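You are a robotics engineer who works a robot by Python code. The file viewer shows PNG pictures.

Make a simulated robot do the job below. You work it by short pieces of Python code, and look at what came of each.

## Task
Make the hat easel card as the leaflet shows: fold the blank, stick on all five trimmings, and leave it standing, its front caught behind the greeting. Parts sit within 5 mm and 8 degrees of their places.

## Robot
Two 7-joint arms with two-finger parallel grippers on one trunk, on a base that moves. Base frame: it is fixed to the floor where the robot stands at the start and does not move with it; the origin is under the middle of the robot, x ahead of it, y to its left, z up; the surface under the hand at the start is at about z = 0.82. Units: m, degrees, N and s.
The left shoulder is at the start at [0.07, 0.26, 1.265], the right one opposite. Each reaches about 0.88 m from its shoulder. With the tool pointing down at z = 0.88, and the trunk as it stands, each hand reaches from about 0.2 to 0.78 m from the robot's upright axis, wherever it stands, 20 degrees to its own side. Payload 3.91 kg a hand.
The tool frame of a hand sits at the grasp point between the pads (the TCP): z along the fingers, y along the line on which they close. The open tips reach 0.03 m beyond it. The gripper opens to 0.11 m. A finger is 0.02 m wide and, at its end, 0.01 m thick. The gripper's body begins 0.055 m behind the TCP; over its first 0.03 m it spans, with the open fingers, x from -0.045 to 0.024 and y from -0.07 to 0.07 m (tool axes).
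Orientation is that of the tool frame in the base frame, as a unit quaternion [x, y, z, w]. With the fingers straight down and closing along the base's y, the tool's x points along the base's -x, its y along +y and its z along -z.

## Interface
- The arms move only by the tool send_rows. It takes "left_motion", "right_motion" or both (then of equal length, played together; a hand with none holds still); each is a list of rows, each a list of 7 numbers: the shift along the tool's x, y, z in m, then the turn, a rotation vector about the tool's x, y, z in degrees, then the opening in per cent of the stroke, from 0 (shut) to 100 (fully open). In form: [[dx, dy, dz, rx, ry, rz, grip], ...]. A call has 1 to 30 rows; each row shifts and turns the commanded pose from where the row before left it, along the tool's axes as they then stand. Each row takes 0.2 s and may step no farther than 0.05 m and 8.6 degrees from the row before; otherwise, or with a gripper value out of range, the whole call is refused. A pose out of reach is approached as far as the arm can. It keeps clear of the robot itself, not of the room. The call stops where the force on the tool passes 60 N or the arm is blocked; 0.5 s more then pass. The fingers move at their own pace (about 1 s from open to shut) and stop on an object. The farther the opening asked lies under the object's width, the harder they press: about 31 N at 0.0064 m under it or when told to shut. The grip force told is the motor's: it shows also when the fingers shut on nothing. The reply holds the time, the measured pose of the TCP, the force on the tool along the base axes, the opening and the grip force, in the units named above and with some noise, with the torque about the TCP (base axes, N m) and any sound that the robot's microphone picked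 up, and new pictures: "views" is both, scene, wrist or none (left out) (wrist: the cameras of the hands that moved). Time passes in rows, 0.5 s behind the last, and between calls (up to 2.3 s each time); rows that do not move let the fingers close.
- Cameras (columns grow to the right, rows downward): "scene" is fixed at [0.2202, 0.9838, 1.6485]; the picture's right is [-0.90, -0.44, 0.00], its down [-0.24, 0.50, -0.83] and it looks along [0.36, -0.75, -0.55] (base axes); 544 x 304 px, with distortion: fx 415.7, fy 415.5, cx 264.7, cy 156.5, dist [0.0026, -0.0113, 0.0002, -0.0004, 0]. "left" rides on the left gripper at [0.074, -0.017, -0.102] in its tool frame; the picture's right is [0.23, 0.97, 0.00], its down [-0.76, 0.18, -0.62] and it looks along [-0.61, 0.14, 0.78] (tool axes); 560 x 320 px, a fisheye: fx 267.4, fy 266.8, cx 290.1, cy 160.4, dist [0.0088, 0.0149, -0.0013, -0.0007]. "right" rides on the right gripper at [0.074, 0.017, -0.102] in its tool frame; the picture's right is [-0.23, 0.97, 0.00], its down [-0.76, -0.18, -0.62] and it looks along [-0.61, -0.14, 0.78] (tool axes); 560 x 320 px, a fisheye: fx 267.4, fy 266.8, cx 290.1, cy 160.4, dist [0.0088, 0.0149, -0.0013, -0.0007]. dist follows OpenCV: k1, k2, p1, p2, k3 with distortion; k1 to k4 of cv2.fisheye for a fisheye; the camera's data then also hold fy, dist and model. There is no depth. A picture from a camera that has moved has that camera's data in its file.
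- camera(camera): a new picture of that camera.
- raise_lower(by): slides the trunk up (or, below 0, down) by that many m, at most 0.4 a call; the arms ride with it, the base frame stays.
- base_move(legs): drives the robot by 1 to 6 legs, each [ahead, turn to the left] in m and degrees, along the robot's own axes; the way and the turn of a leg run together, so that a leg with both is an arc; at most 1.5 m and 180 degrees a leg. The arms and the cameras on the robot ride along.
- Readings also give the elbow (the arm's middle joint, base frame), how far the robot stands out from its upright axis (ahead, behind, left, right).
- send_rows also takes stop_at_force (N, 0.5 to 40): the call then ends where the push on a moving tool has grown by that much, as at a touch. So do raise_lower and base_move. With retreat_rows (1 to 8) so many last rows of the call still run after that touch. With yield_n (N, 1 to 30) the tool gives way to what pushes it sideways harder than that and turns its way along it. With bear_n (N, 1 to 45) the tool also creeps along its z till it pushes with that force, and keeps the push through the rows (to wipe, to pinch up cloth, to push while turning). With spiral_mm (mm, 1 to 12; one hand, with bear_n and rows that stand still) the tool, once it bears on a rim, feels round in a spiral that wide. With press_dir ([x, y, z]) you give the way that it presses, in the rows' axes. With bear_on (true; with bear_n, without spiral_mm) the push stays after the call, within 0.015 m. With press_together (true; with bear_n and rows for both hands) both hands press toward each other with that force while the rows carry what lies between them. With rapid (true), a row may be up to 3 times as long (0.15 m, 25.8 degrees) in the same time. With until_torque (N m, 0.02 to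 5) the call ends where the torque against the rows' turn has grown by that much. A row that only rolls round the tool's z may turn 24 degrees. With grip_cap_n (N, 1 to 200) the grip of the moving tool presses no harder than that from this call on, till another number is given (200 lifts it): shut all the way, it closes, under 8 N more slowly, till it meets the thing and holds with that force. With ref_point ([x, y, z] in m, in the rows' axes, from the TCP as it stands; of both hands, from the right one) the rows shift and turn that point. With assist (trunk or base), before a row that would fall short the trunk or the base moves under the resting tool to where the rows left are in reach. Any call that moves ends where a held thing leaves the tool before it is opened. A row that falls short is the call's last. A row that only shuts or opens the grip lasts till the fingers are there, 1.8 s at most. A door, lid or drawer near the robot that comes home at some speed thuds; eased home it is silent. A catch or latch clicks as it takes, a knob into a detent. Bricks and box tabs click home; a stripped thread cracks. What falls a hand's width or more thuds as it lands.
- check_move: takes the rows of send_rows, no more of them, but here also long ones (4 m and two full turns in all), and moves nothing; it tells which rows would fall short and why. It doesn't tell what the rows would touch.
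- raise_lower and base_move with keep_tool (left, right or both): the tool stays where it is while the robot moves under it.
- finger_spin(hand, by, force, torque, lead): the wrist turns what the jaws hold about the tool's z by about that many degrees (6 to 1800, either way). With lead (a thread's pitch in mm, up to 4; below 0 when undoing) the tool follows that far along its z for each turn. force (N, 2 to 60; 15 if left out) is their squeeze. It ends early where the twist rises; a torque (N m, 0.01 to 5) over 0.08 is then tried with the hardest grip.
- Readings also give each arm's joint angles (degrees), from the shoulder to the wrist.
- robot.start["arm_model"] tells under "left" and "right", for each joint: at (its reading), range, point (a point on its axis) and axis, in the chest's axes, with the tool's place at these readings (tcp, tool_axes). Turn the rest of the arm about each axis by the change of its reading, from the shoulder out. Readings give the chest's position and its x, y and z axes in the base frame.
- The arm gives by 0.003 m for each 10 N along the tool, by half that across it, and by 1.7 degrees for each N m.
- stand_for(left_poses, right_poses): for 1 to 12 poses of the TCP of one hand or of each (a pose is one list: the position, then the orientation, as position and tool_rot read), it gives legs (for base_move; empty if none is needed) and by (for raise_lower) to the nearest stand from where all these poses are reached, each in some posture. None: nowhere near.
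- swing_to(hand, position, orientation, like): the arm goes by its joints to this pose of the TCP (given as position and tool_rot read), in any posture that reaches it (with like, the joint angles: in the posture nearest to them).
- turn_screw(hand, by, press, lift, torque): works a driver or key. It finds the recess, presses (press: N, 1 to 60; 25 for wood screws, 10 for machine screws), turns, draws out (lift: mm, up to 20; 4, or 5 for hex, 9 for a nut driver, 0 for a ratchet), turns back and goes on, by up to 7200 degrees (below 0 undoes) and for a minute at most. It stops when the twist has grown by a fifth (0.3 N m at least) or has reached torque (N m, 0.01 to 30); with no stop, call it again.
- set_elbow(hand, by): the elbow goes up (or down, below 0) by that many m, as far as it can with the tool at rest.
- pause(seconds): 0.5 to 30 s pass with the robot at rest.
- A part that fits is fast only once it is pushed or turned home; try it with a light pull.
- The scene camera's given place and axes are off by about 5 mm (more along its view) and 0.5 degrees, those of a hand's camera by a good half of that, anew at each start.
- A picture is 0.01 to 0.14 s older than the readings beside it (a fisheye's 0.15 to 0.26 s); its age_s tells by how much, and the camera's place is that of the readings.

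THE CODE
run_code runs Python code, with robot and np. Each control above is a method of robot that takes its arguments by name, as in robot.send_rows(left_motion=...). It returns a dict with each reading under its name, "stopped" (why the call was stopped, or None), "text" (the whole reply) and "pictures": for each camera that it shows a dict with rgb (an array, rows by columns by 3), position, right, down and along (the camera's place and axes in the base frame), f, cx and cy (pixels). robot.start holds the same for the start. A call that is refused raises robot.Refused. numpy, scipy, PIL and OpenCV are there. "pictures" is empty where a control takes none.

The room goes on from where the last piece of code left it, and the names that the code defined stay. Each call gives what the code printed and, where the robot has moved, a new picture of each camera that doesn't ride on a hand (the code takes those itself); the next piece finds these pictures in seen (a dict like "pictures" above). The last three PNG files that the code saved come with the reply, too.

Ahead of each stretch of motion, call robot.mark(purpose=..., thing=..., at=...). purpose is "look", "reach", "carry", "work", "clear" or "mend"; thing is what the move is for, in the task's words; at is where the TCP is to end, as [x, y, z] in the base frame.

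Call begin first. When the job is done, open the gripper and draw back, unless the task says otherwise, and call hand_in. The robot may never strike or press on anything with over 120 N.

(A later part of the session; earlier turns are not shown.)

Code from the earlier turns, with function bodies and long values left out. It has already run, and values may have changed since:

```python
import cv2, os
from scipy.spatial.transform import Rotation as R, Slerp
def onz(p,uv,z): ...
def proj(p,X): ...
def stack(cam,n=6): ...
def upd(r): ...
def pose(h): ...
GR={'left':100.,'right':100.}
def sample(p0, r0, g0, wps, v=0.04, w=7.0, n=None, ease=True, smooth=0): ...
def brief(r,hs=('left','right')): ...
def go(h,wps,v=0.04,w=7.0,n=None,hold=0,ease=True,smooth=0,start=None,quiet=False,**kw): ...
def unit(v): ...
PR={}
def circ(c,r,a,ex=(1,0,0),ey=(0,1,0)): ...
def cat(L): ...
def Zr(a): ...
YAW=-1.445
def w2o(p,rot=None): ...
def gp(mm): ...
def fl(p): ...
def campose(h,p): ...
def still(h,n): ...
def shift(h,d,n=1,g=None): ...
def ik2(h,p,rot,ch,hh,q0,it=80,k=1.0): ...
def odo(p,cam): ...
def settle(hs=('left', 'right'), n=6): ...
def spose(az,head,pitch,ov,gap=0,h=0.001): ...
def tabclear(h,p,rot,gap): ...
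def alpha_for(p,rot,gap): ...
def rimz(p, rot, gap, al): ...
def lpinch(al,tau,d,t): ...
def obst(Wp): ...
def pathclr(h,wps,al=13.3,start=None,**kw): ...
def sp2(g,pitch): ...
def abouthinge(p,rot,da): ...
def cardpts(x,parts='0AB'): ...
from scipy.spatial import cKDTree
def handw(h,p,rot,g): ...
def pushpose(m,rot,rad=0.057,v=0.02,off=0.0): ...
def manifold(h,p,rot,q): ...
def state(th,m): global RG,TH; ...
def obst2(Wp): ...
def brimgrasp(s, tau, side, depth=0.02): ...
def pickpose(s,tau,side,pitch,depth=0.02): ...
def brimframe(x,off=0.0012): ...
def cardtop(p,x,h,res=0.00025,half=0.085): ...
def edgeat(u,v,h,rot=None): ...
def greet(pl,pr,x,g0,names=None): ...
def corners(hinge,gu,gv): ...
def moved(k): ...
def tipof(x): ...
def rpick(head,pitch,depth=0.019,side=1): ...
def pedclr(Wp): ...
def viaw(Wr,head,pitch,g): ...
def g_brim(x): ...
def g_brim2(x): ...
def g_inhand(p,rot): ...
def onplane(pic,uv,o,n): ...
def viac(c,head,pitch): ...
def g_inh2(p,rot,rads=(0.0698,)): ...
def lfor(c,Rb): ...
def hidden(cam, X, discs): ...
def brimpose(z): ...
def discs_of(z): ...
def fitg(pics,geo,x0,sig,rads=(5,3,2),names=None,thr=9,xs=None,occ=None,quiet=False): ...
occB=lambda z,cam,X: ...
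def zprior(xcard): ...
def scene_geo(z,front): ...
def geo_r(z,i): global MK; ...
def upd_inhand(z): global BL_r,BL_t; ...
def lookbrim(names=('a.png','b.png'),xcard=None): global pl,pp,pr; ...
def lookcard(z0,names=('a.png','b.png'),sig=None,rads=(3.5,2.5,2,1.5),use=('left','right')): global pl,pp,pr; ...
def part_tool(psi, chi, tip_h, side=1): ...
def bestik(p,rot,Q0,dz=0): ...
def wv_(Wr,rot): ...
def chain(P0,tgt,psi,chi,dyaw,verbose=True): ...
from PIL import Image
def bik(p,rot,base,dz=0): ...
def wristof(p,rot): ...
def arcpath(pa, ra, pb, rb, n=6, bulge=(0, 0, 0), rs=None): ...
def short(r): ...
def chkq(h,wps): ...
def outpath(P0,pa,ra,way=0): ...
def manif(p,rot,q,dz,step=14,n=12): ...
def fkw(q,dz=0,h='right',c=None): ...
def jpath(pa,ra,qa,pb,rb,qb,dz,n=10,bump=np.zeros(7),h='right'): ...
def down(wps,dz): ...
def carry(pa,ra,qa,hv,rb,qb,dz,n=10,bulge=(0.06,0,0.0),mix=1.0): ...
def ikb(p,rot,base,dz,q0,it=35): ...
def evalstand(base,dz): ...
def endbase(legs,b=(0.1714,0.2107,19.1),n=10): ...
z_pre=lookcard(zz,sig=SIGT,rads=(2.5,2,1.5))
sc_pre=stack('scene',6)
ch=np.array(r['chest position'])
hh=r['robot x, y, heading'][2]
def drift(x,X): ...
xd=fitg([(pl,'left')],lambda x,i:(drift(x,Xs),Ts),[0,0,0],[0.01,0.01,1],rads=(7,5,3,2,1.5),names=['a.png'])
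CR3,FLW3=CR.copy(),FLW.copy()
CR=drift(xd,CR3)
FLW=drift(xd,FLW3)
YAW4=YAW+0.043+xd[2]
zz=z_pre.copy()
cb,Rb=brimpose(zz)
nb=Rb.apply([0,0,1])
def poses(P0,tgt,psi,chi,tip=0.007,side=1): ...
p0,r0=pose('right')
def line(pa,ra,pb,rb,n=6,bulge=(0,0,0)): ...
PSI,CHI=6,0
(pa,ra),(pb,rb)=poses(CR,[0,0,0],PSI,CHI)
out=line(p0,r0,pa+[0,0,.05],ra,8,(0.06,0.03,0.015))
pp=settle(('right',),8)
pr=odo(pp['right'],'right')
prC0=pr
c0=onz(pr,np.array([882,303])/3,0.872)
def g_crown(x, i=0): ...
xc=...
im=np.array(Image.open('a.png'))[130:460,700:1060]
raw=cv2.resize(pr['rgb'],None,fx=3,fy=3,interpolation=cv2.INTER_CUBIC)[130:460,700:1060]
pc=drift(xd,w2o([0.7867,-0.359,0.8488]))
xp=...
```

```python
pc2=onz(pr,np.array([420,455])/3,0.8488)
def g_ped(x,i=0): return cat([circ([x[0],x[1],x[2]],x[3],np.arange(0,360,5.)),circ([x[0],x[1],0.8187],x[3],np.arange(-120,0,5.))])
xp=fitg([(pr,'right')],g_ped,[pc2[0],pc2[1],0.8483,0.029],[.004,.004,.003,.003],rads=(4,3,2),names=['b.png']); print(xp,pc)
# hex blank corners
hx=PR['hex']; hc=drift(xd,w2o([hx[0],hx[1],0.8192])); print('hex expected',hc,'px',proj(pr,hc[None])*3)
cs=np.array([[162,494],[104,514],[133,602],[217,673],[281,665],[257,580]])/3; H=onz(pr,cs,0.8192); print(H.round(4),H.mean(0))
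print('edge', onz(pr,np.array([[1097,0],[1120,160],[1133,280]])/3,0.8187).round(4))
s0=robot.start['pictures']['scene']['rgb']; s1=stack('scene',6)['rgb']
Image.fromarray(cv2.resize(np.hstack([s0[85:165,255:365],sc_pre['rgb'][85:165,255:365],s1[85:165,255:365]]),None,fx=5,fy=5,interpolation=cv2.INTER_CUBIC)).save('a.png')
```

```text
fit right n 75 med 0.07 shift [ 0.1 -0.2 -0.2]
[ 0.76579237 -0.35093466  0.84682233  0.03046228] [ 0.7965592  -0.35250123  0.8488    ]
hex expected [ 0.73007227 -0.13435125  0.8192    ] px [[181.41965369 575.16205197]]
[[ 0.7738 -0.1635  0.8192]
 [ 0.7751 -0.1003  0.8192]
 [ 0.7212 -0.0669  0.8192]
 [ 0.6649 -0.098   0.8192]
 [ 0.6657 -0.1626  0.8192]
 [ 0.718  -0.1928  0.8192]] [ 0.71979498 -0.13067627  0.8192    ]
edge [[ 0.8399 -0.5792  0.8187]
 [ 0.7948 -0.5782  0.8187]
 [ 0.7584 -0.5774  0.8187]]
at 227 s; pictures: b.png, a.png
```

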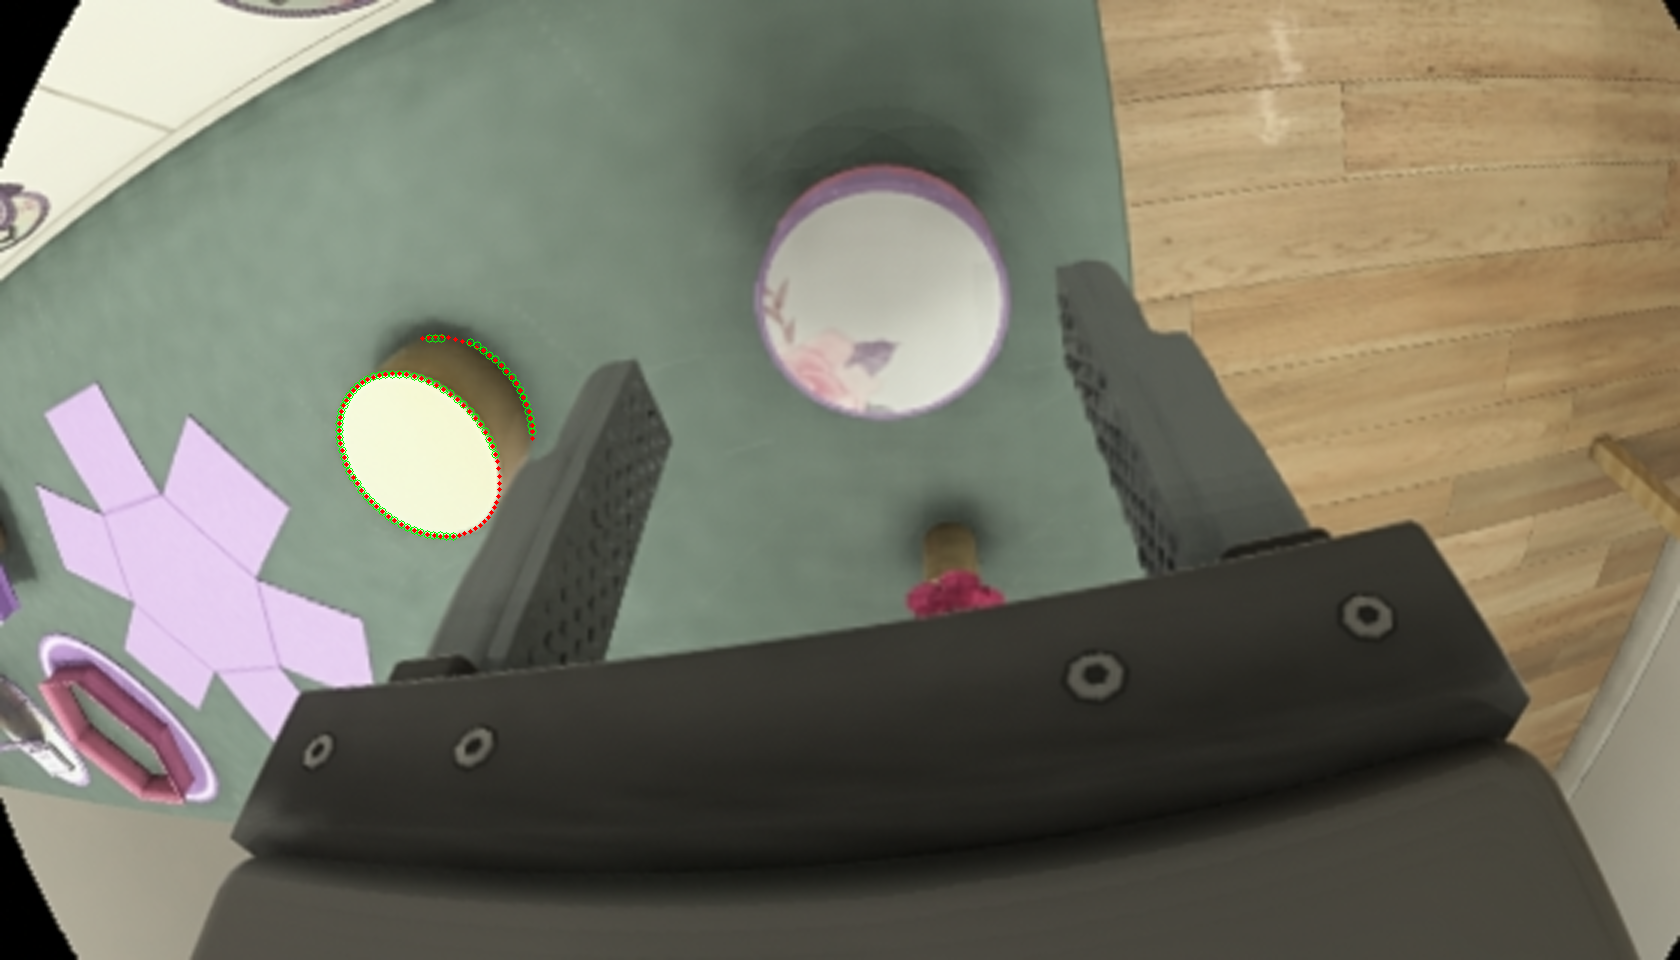

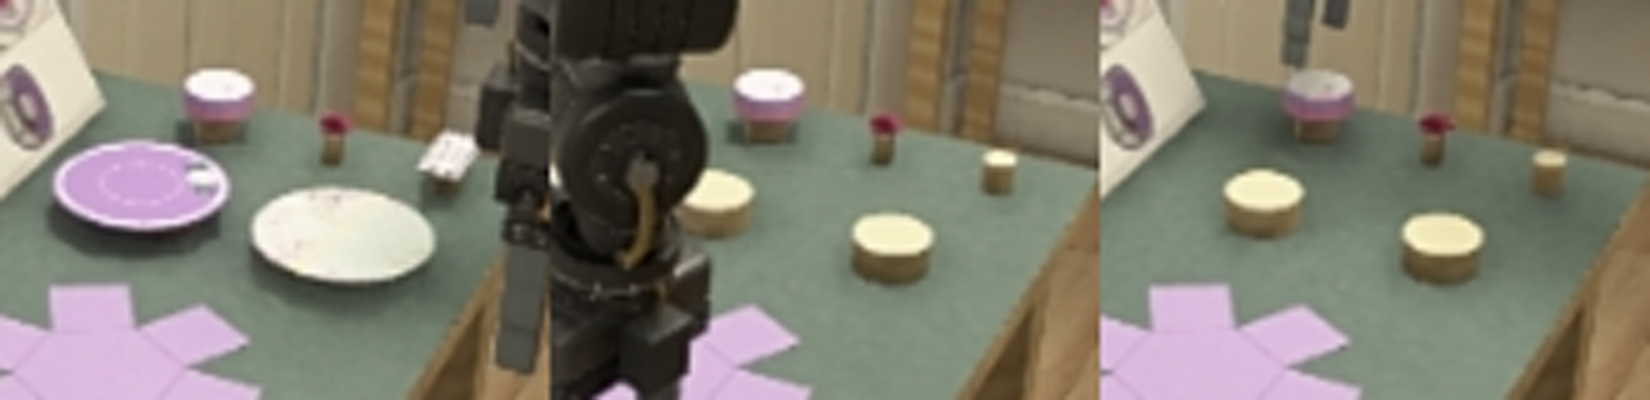

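```python
def g_crown(x,i=0):
    c=np.array([x[0],x[1],x[2]])
    return cat([circ(c+[0,0,x[3]],x[4],np.arange(95,262,4.)),circ(c+[0,0,x[3]],x[5],np.arange(-160,110,4.)),circ(c,x[4]+x[6],np.arange(-55,50,4.))])
for zb in (0.8468,0.8488):
    xc=fitg([(pr,'right')],g_crown,[0.7827,-0.5078,zb,0.0193,0.0296,0.0274,0.0002],[.002,.002,.0002,.003,.002,.002,.0002],rads=(1.0,0.8),names=['a.png'],thr=6); print(xc)
im=np.array(Image.open('a.png'))[130:460,700:1060]
Image.fromarray(cv2.resize(im,None,fx=2.6,fy=2.6,interpolation=cv2.INTER_CUBIC)).save('a.png')
```

```text
fit right n 106 med 0.14 shift [-0.1  0.   0. ]
[ 0.78325347 -0.50794322  0.84679823  0.02317247  0.02820369  0.02701771  0.0004531 ]
fit right n 92 med 0.08 shift [ 0. -0. -0.]
[ 0.78263394 -0.50778368  0.84880011  0.0193239   0.02954776  0.02736713  0.00019948]
at 227 s; pictures: a.png
```

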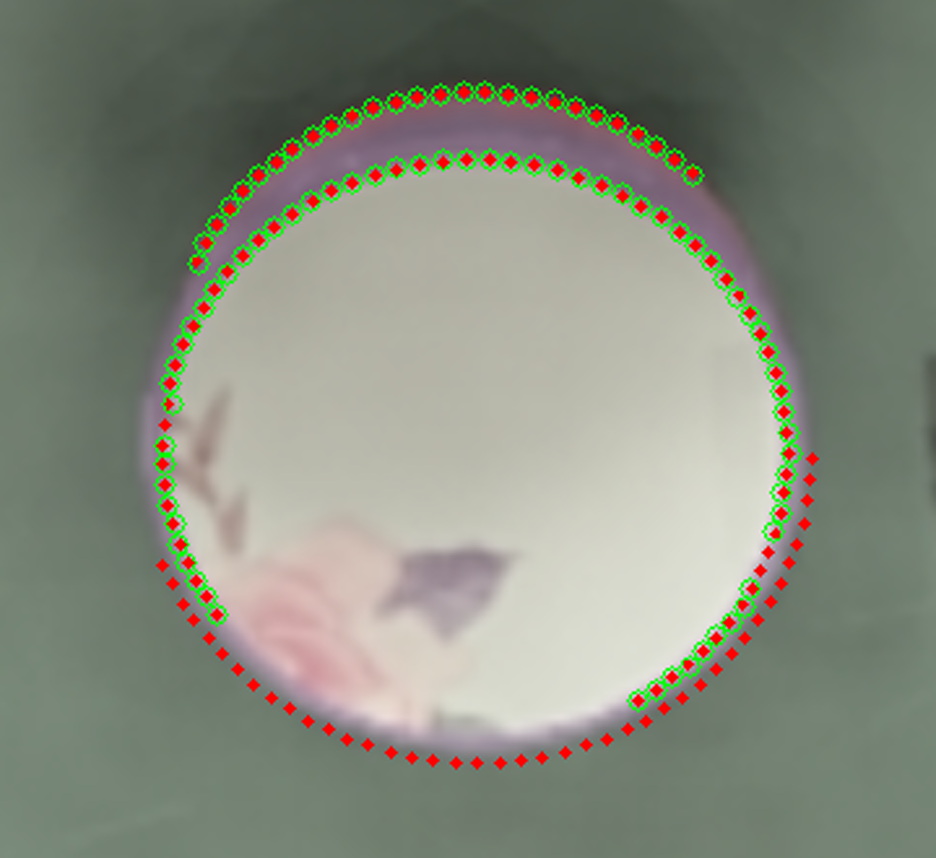

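```python
YAW4=-1.2
FLW=FLW+(np.array([0.7830,-0.5079,0.848])-CR); CR=np.array([0.7830,-0.5079,0.848])
(pa,ra),(pb,rb)=poses(CR,[0,0,0],PSI,CHI)
robot.mark(purpose='reach',thing='crown',at=fl(pa.round(3)))
r=go('right',[(pa+[0,0,.028],ra,gp(74)),(pa,ra,gp(72))],v=0.014,w=5,hold=2,views='none')
pp=settle(('right',),8); pr=odo(pp['right'],'right'); prC1=pr
def g_crown2(x,i=0):
    c=np.array([x[0],x[1],x[2]])
    return cat([circ(c+[0,0,x[3]],x[5],np.arange(-160,110,4.)),circ(c,x[4],np.arange(-55,50,4.))])
x1=fitg([(prC1,'right')],g_crown2,[0.783,-0.5079,0.848,0.021,0.0295,0.0272],[.002,.002,.0002,.003,.001,.001],rads=(4,2,1.2,1),names=['a.png']); print(x1)
x2=fitg([(prC0,'right'),(prC1,'right')],g_crown2,x1,[.002,.002,.003,.003,.001,.001],rads=(2,1.2,1),names=[None,'a.png']); print(x2)
```

```text
t 228.6 stopped: None
  right p [0.7831, -0.5061, 0.8856] z [ 0.1   -0.003 -0.995] F [0.6, 0.5, 0.5] T [-0.02, -0.02, 0.02] gap 0.0729 gf 0.0 q [87.0, 81.4, -128.0, 44.7, -52.2, 25.4, -69.0]
  > right joints allow a turn about the tool's z of: [280.0, -110.0]
fit right n 95 med 0.07 shift [-0.1 -0.3 -0.1]
[ 0.7832877  -0.50658353  0.84800233  0.01931004  0.02969971  0.02730451]
fit right n 94 med 0.08 shift [ 0.4  0.8 -0.4]
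fit right n 95 med 0.08 shift [-0.3 -0.7  0.4]
[ 0.7828276  -0.5068967   0.84797463  0.01922383  0.02985618  0.02743258]
at 229 s; pictures: scene, a.png
```

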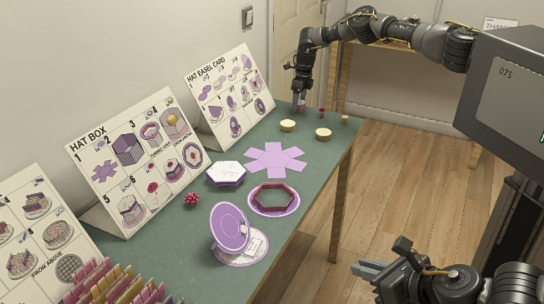

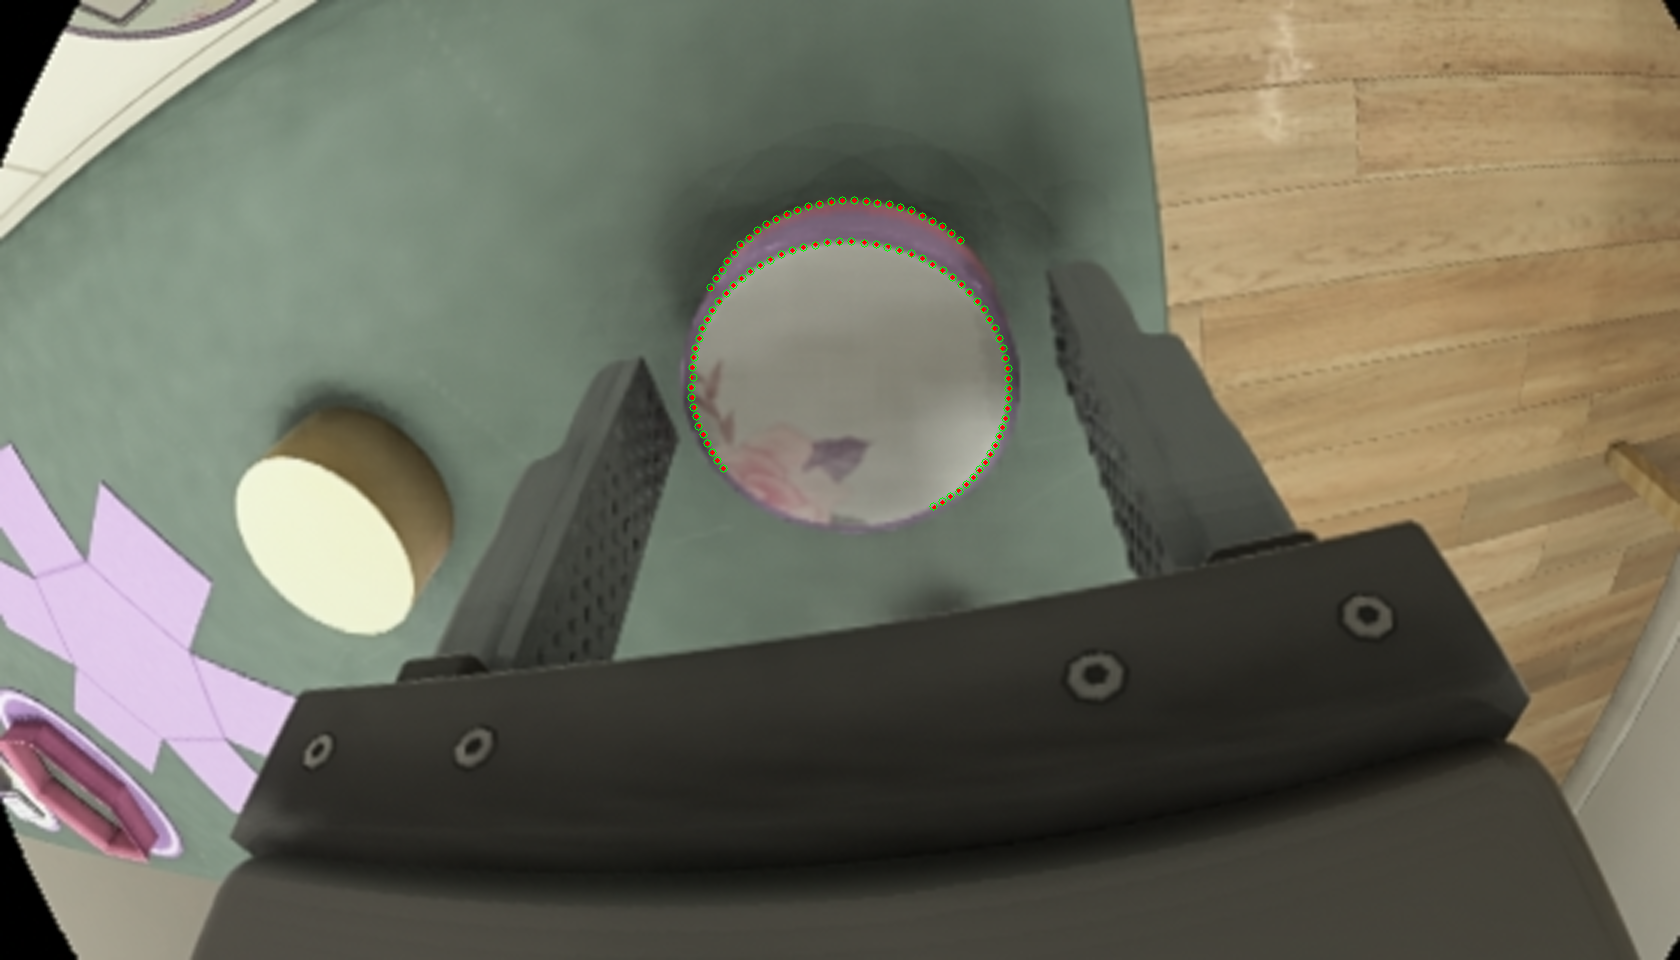

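```python
GR['right']=0.0
r=upd(robot.send_rows(right_motion=still('right',3),grip_cap_n=12,views='none')); brief(r,('right',)); print(r.get('right_mean force'))
pp=settle(('right',),8); pr=odo(pp['right'],'right'); prC2=pr
x3=fitg([(prC2,'right')],g_crown2,x2,[.002,.002,.0002,.0005,.0003,.0003],rads=(3,2,1.2,1),names=['a.png']); print(x3)
```

```text
t 230.4 stopped: None
  right p [0.7832, -0.5066, 0.8857] z [ 0.098 -0.001 -0.995] F [0.4, -0.6, 0.5] T [-0.02, -0.01, -0.03] gap 0.0566 gf 11.9 q [86.8, 81.3, -128.0, 44.3, -52.2, 25.7, -69.1]
  > right joints allow a turn about the tool's z of: [280.0, -110.0]
[-0.02, -0.08, 0.16]
fit right n 72 med 0.07 shift [ 0.  -0.   0.3]
[ 0.7827749  -0.50671342  0.84796422  0.01911933  0.02980279  0.02738974]
at 230 s; pictures: scene, a.png
```

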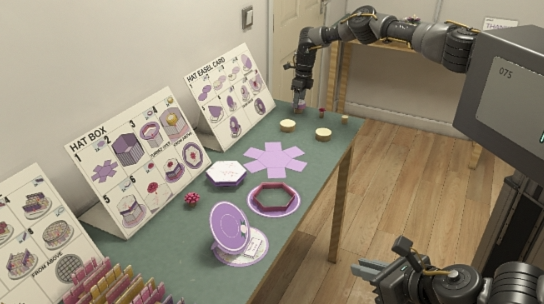

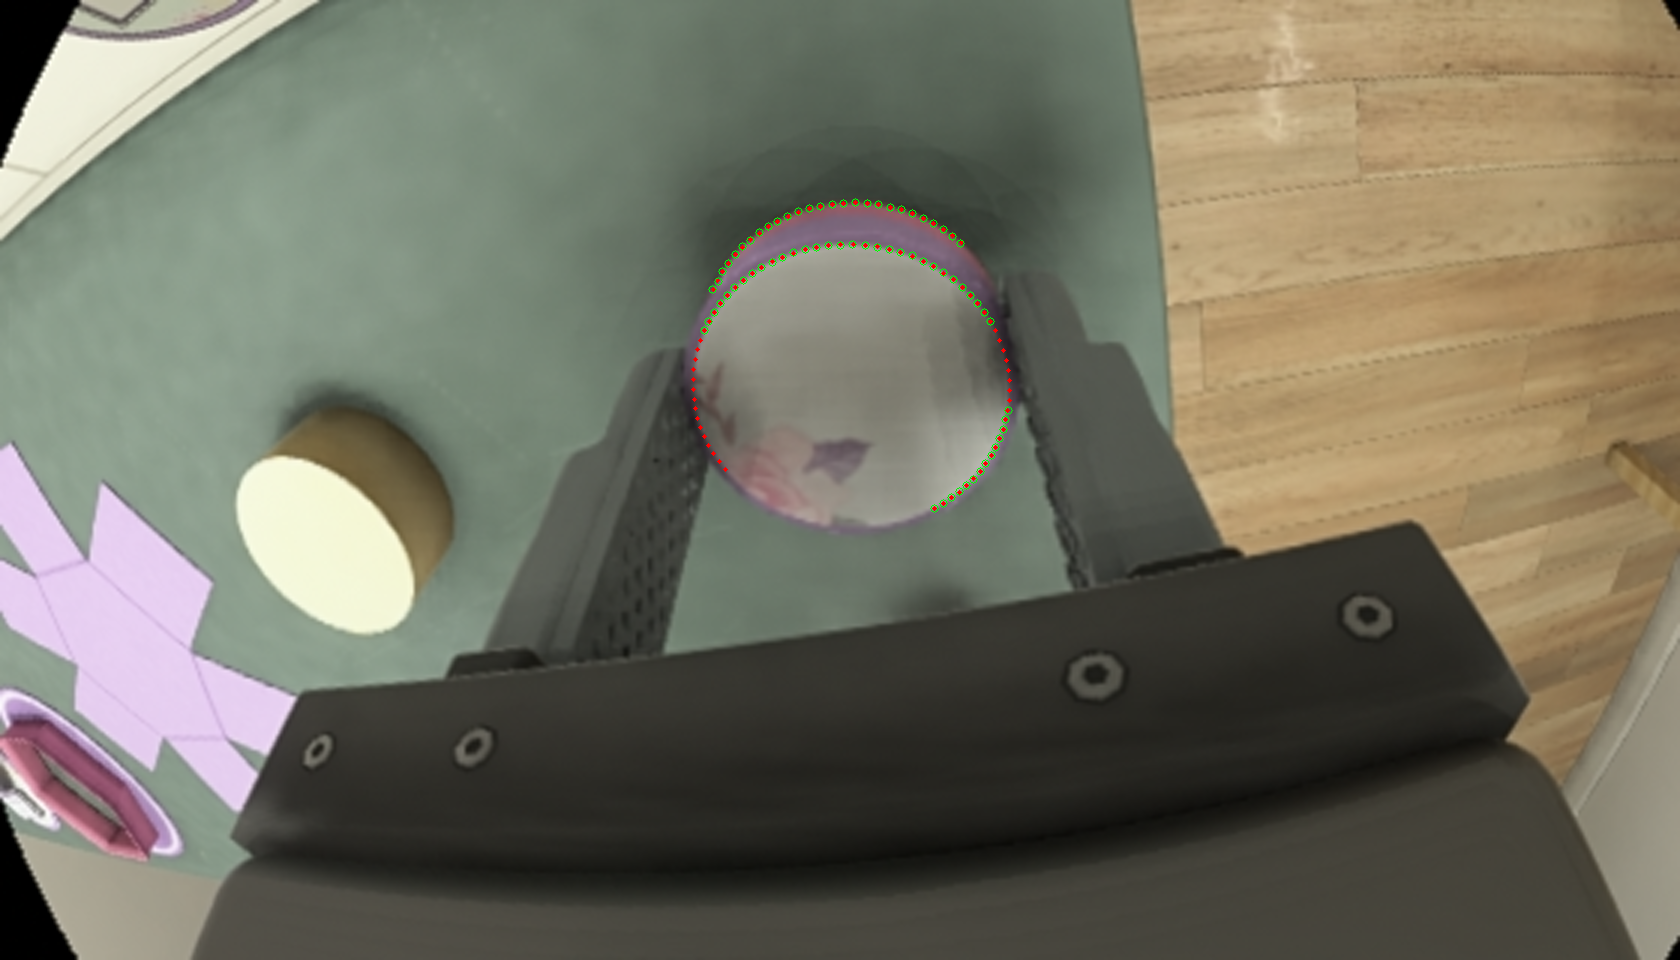

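```python
tp,tr=campose('right',pp['right'])
INH=dict(p=tr.inv().apply(x3[:3]-tp),r=tr.inv()*Zr(YAW4)); print(INH['p'].round(4))
CRG=dict(h=0.0192,rb=0.0298,rw=0.0274)
def toolfor(pos,rot):   # tool pose that puts the held part's frame at (pos,rot)
    rt=rot*INH['r'].inv(); return np.array(pos)-rt.apply(INH['p']),rt
def partat(p,rot): return p+rot.apply(INH['p']),rot*INH['r']
ang=np.radians(np.arange(0,360,8)); CRP=np.vstack([np.c_[r_*np.cos(ang),r_*np.sin(ang),0*ang+h_] for r_,h_ in ((.03,0),(.015,0),(.03,.01),(.03,.02))])
def cardtree(z):
    cb,Rb=brimpose(z); a=np.radians(np.arange(0,360,3)); bp=np.vstack([cb+Rb.apply(np.c_[r_*np.cos(a),r_*np.sin(a),0*a]) for r_ in np.arange(0.0,0.0701,0.004)])
    return cKDTree(np.vstack([cardpts(z[:8]),bp]))
T_=cardtree(zz)
p0,r0=pose('right'); hv,rb=toolfor(cb+nb*0.035,Rb)
up=p0+[-.003,0,.035]
path=[(up,r0,None)]+line(up,r0,hv,rb,10,(-0.03,0,0.035))
print(chkq('right',path+[(hv-nb*.04,rb,None)])['text'])
seq=sample(p0,r0,0,path,0.042,6,None,True,0)
for p,rot,g in seq:
    a,b_=partat(p,rot); A=np.vstack([handw('right',p,rot,.058),a+b_.apply(CRP)]); o=obst2(A)
    print(p.round(3),round(T_.query(A)[0].min()*1000),min(o.values()),min(o,key=o.get),pedclr(A)[2])
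```

```text
[-0.0043 -0.0003  0.0374]
every row is in reach
[ 0.782 -0.507  0.906] 672 49 table 60
[ 0.772 -0.483  0.925] 649 67 table 59
[ 0.758 -0.445  0.931] 612 72 table 67
[ 0.746 -0.407  0.937] 575 77 table 86
[ 0.733 -0.369  0.942] 538 81 table 110
[ 0.721 -0.331  0.946] 502 84 table 141
[ 0.71  -0.292  0.95 ] 465 87 table 175
[ 0.699 -0.253  0.954] 429 89 table 211
[ 0.689 -0.214  0.956] 391 91 table 249
[ 0.679 -0.174  0.958] 353 92 table 287
[ 0.67  -0.135  0.959] 314 93 table 326
[ 0.661 -0.095  0.96 ] 275 91 ring 364
[ 0.653 -0.056  0.959] 237 72 ring 403
[ 0.645 -0.016  0.958] 198 64 ring 441
[0.638 0.024 0.957] 161 63 ring 478
[0.632 0.064 0.954] 124 60 ring 516
[0.626 0.104 0.951] 90 57 ring 555
[0.621 0.144 0.948] 63 53 ring 593
[0.617 0.184 0.943] 46 55 ring 631
[0.613 0.224 0.938] 41 70 table 670
[0.609 0.264 0.932] 37 65 table 708
[0.608 0.284 0.929] 35 62 table 727
at 230 s; pictures: scene
```

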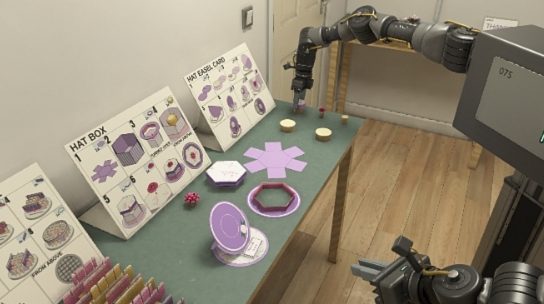

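```python
robot.mark(purpose='carry',thing='crown',at=fl((hv-nb*.035).round(3)))
r=go('right',path,v=0.042,w=6,hold=3,views='none'); print(r.get('right_mean force'),r['right_elbow'],r['chest position'])
pp=settle(n=8); pl,pr=odo(pp['left'],'left'),odo(pp['right'],'right')
for c in ('left','right'): Image.fromarray(cv2.resize(pp[c]['rgb'],None,fx=3,fy=3,interpolation=cv2.INTER_CUBIC)).save(c+'.png')
```

```text
t 235.9 stopped: None
  right p [0.6071, 0.2835, 0.9278] z [ 0.821  0.096 -0.562] F [-0.1, -0.5, -0.3] T [-0.01, 0.0, 0.02] gap 0.0566 gf 11.6 q [85.7, -7.1, -127.2, 48.3, -70.1, -34.7, 13.4]
  > right joints allow a turn about the tool's z of: [350.0, -190.0]
[0.2, 0.44, 0.6] [0.4166, 0.0642, 1.2103] [-0.0247, -0.1206, 1.2567]
at 236 s; pictures: scene, left.png, right.png
```

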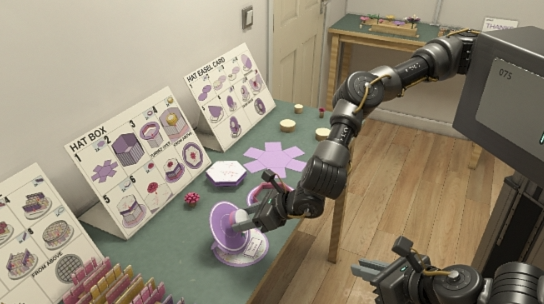

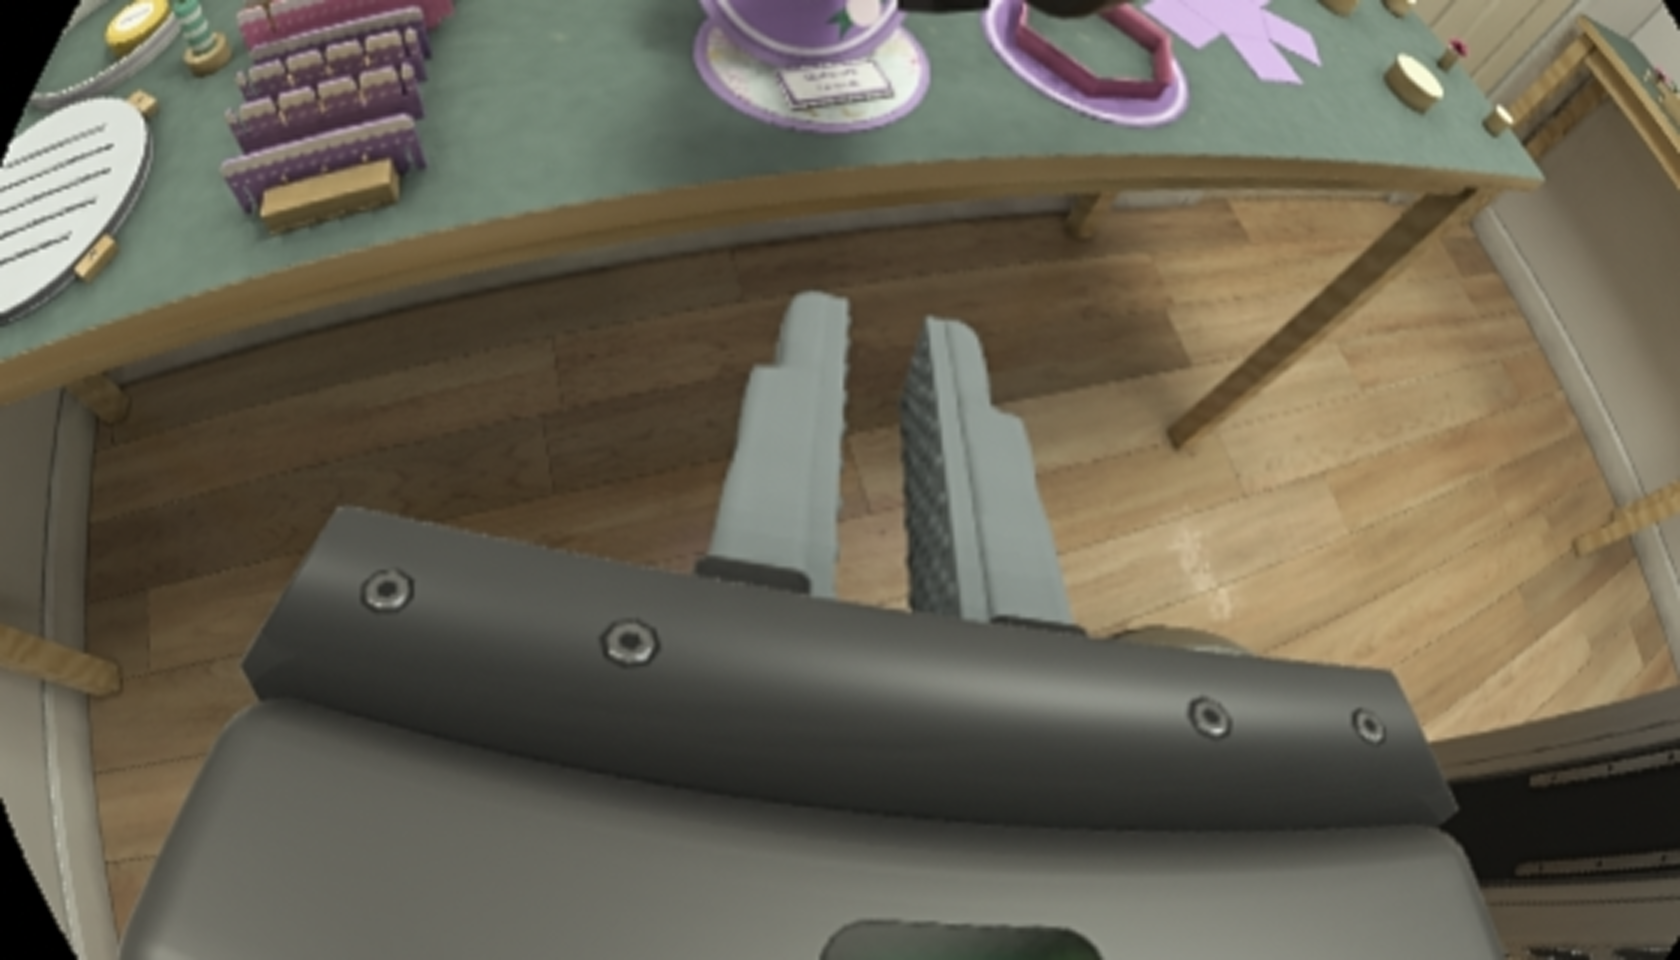

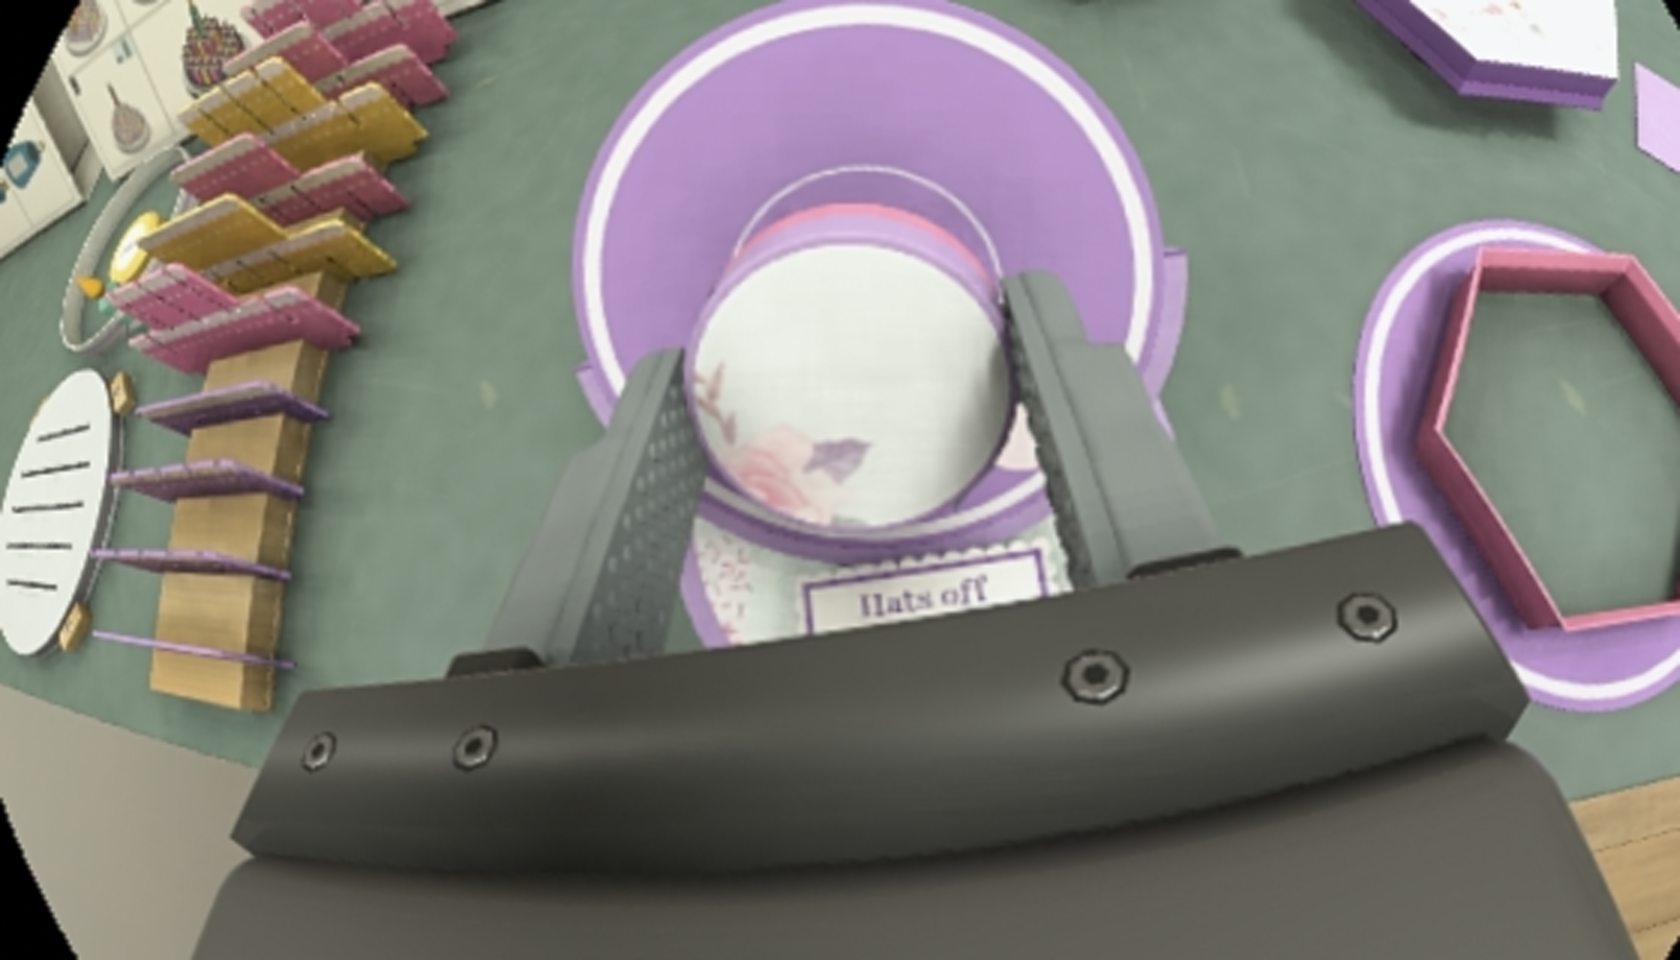

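```python
def crown_discs(c,Rc,pad=0.0005): return [(c+Rc.apply([0,0,h_]),Rc,0.0298+pad,-1,1) for h_ in (0.001,0.005,0.01,0.015,0.0192)]
def fit_inhand(pr,praw,names=('c.png',),prior=(.001,.001,.001,1.5,1.5)):
    tp,tr=campose('right',praw); c,Rc=partat(tp,tr)
    def geo(x,i=0):
        X,T=cat([circ([0,0,CRG['h']],CRG['rw'],np.r_[np.arange(-160,-100,4.),np.arange(-70,70,4.)]),circ([0,0,0],CRG['rb'],np.arange(-50,50,4.))])
        Rr=Rc*R.from_rotvec([x[3],x[4],0],degrees=True); return Rr.apply(X-[0,0,.013])+c+Rc.apply(np.array(x[:3])+[0,0,.013]),Rr.apply(T)
    x=fitg([(pr,'right')],geo,np.zeros(5),prior,rads=(2,1.2,1),names=names); print('in-hand change',(x[:3]*1000).round(2),x[3:].round(2)); return x
fit_inhand(pr,pp['right'],(None,))
def brimgeo(z,thin=True):
    cb,Rb=brimpose(z); L=[scene_geo(z,True)]
    if thin:
        pass
    return cat(L)
tp,tr=campose('right',pp['right']); cC,RC_=partat(tp,tr)
occC=lambda z,cam,X: hidden(cam,X,discs_of(z)+crown_discs(cC,RC_))
SG=[.006,.006,.002,1.5,.5,.5,.4,.3,.0005,.0005,.0003,.2,.2,.5]
z1=fitg([(pr,'right')],lambda z,i:scene_geo(z,True),zz,SG,rads=(2.5,2.5,2,1.5),names=['a.png'],occ=occC); print(z1.round(4))
c1,R1=brimpose(z1); print('crown in brim frame',(R1.inv().apply(cC-c1)*1000).round(1),(R1.inv()*RC_).as_rotvec(degrees=True).round(1))
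```

```text
fit right n 68 med 0.07 shift [-0.2 -0.   0.2]
in-hand change [-0.07  0.03 -0.3 ] [0.04 0.02]
fit right n 205 med 0.12 shift [ 0.1  0.  -0. ]
[  0.6309   0.2869   0.8203   6.0015   0.5237   0.1219 125.7441 102.8629   0.0007  -0.0002   0.0021   0.2059  -0.5387   0.3083]
crown in brim frame [ 1.1  0.4 32.2] [ 0.2 -0.4  0.1]
at 236 s; pictures: a.png
```

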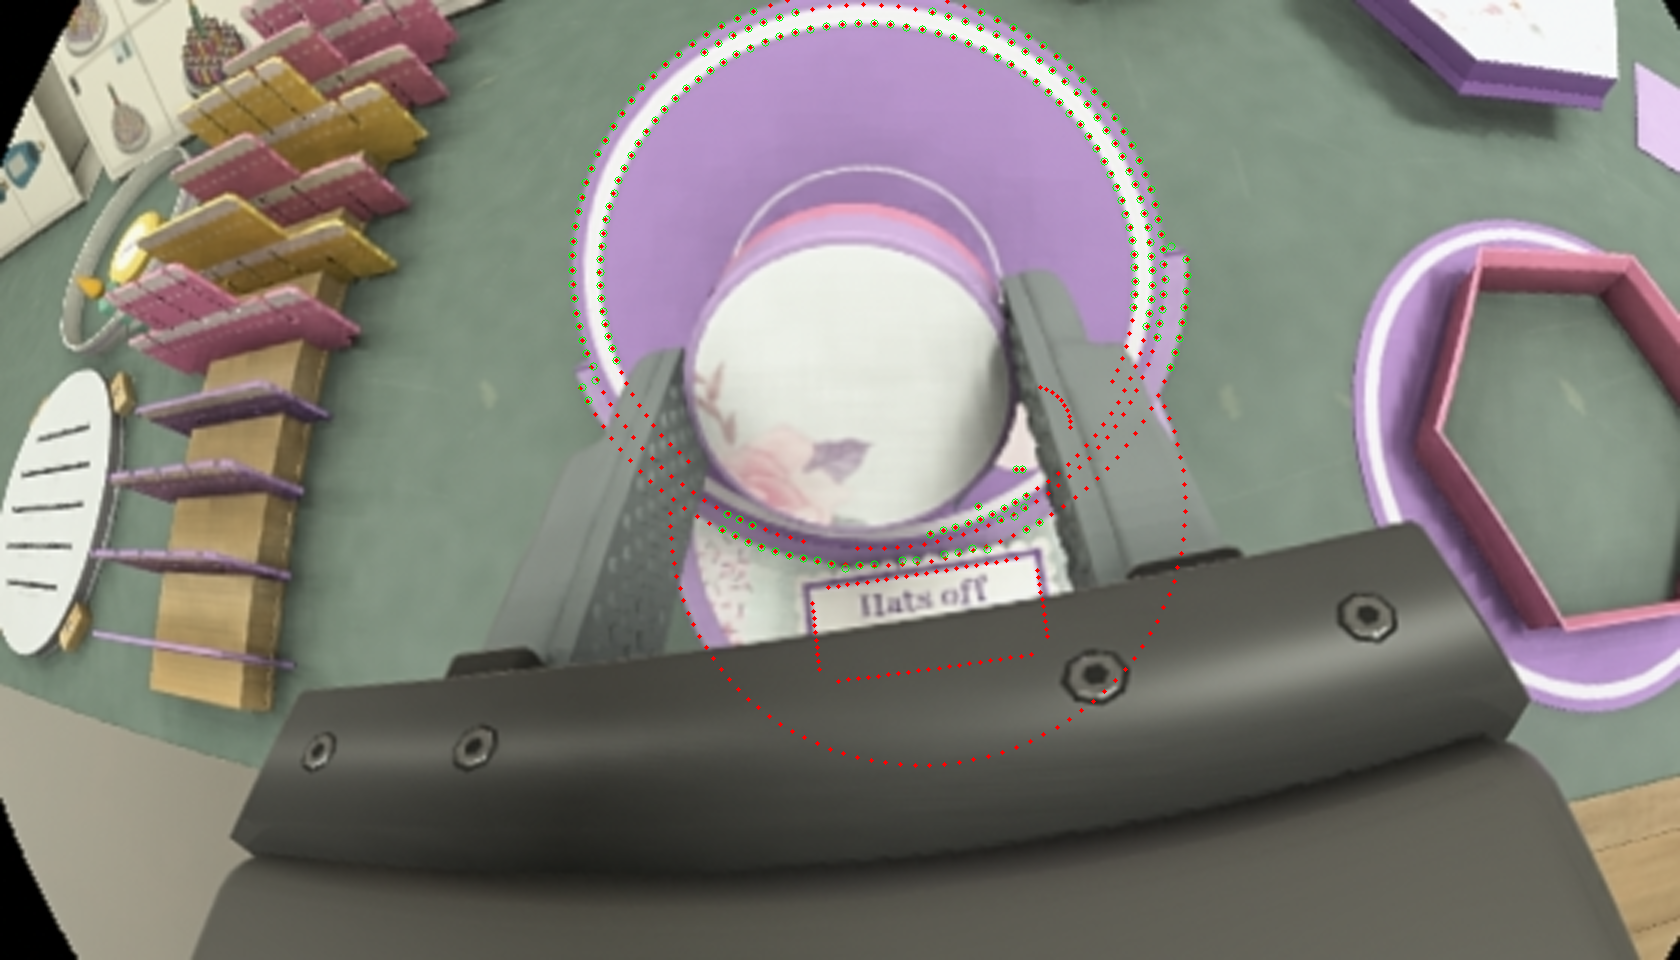

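```python
def relmove(h,cur,tgt,Rf,drot=None):
    # shift of the held part from cur to tgt (frame Rf), optional turn about the part's origin
    p,rot=pose(h); d=Rf.apply(np.array(tgt)-np.array(cur))
    if drot is None: return p+d,rot
    a,_=partat(p,rot); Q=Rf*R.from_rotvec(drot,degrees=True)*Rf.inv(); return a+d+Q.apply(p-a),Q*rot
cur=R1.inv().apply(cC-c1)
pt,rt=relmove('right',cur,[0.002,0,0.004],R1,[-0.2,0.3,0])
r=go('right',[(pt,rt,None)],v=0.009,w=3,hold=4,views='none'); print(r.get('right_mean force'))
def lookcrown(z0,name='a.png',sg=None,held=True):
    global pp,pl,pr,cC,RC_
    pp=settle(n=8); pl,pr=odo(pp['left'],'left'),odo(pp['right'],'right')
    tp,tr=campose('right',pp['right']); cC,RC_=partat(tp,tr)
    x=fit_inhand(pr,pp['right'],(None,))
    z=fitg([(pr,'right')],lambda z,i:scene_geo(z,True),z0,[.003,.003,.002,1,.4,.4,.4,.3,.0005,.0005,.0003,.2,.2,.5] if sg is None else sg,rads=(3,2.5,2,1.5),names=[name],occ=occC); print(z.round(4),tipof(z[:8]))
    c,Rr=brimpose(z); cur=Rr.inv().apply(cC+RC_.apply(x[:3])-c); print('part in brim frame',(cur*1000).round(1),(Rr.inv()*RC_*R.from_rotvec([x[3],x[4],0],degrees=True)).as_rotvec(degrees=True).round(1)); return z,cur
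z2,cur=lookcrown(z1); plA=pl
```

```text
t 237.7 stopped: None
  right p [0.6293, 0.2864, 0.91] z [ 0.818  0.091 -0.568] F [0.5, -0.6, 0.2] T [-0.03, -0.02, 0.0] gap 0.0566 gf 12.2 q [82.5, -6.8, -126.0, 40.5, -64.6, -34.7, 5.0]
  > right joints allow a turn about the tool's z of: [350.0, -190.0]
[0.11, 0.14, 0.01]
fit right n 62 med 0.16 shift [-0.4  0.1  0.2]
in-hand change [ 0.14 -0.15 -0.41] [-1.63 -1.89]
fit right n 185 med 0.1 shift [0.  0.  0.1]
[  0.6308   0.2868   0.8199   6.0682   0.4738   0.1237 125.716  102.8335   0.0007  -0.0002   0.0021   0.1993  -0.5455   0.1519] [-20.5  -0.    1.5]
part in brim frame [2.3 0.8 3.8] [-1.7 -1.8  0.5]
at 238 s; pictures: scene, a.png
```

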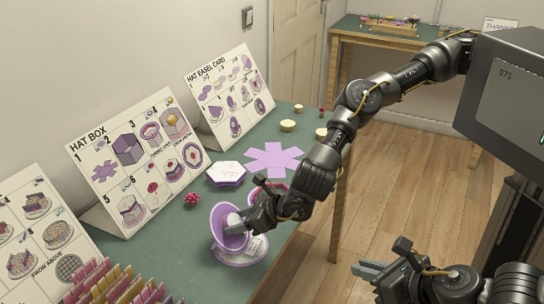

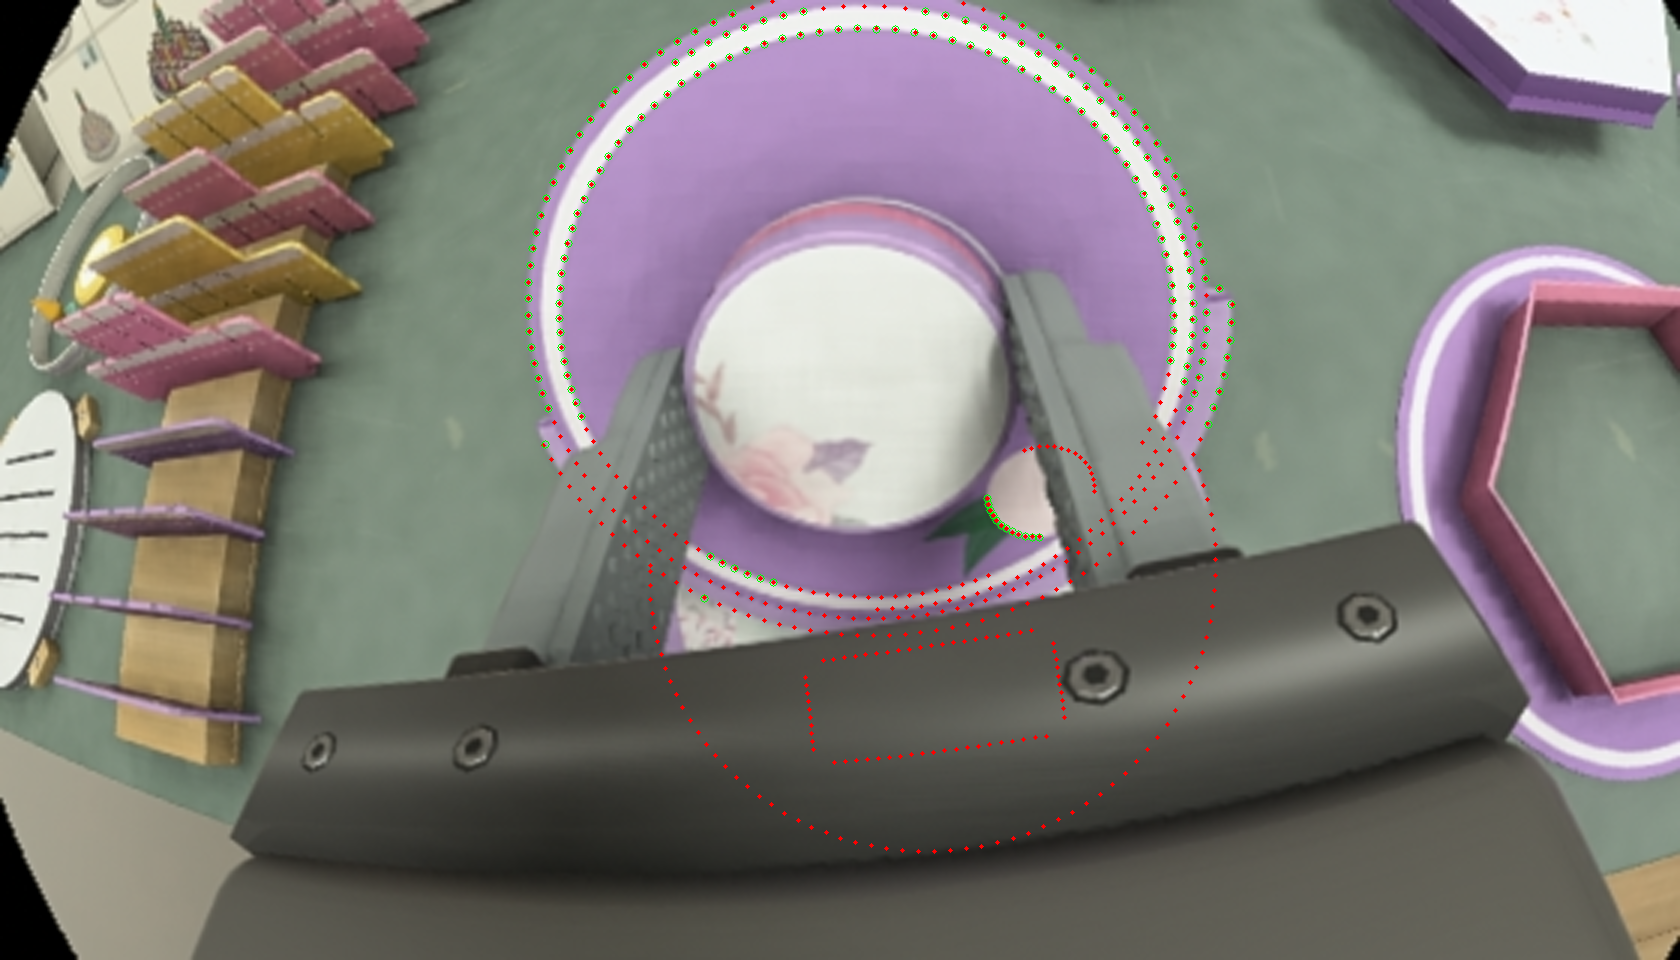

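```python
c2,R2=brimpose(z2); U=Zr(z2[3]).apply([1,0,0]); Vv=Zr(z2[3]).apply([0,1,0]); Zv=np.array([0,0,1.])
dP=unit(0.34*U-0.94*Zv)
rows=shift('right',dP*0.002-Vv*0.0006,1)+shift('right',dP*0.0064,8)
r=upd(robot.send_rows(right_motion=rows,stop_at_force=3,views='none')); brief(r,('right',))
def ldiff(a,b,name='d.png'):
    s=(slice(0,50),slice(220,320)); A=a['rgb'][s]; B=b['rgb'][s]
    D=np.clip(128+(B.astype(int)-A.astype(int))*2,0,255).astype(np.uint8)
    Image.fromarray(cv2.resize(np.vstack([A,B,D]),None,fx=7,fy=7,interpolation=cv2.INTER_CUBIC)).save(name)
z3,cur=lookcrown(z2); ldiff(plA,pl)
```

```text
t 240.3 stopped: stopped in row 9 (right hand): the force on the tool changed by as much as was asked; the commanded pose now lies on the row's line, as far along as the tool got
  right p [0.6315, 0.2862, 0.903] z [ 0.818  0.089 -0.568] F [0.4, 0.1, 1.0] T [-0.01, 0.0, 0.0] gap 0.0566 gf 12.4 q [80.3, -6.4, -123.2, 38.1, -62.9, -37.4, 1.3]
  > right joints allow a turn about the tool's z of: [350.0, -190.0]
  > stopped in row 9 (right hand): the force on the tool changed by as much as was asked; the commanded pose now lies on the row's line, as far along as the tool got
fit right n 61 med 0.09 shift [-0.1 -0.1  0.2]
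in-hand change [-0.05  0.06 -0.24] [ 0.48 -0.03]
fit right n 162 med 0.12 shift [-0.3 -0.1 -0.1]
[  0.6335   0.2876   0.8203   6.2066   0.4659   0.0897 125.6885 102.8525   0.0009  -0.0002   0.0021   0.2164  -0.5752   0.199 ] [-20.4   0.    1.6]
part in brim frame [-4.4 -0.1 -0.4] [ 0.3 -0.1  0.3]
at 240 s; pictures: scene, a.png, d.png
```

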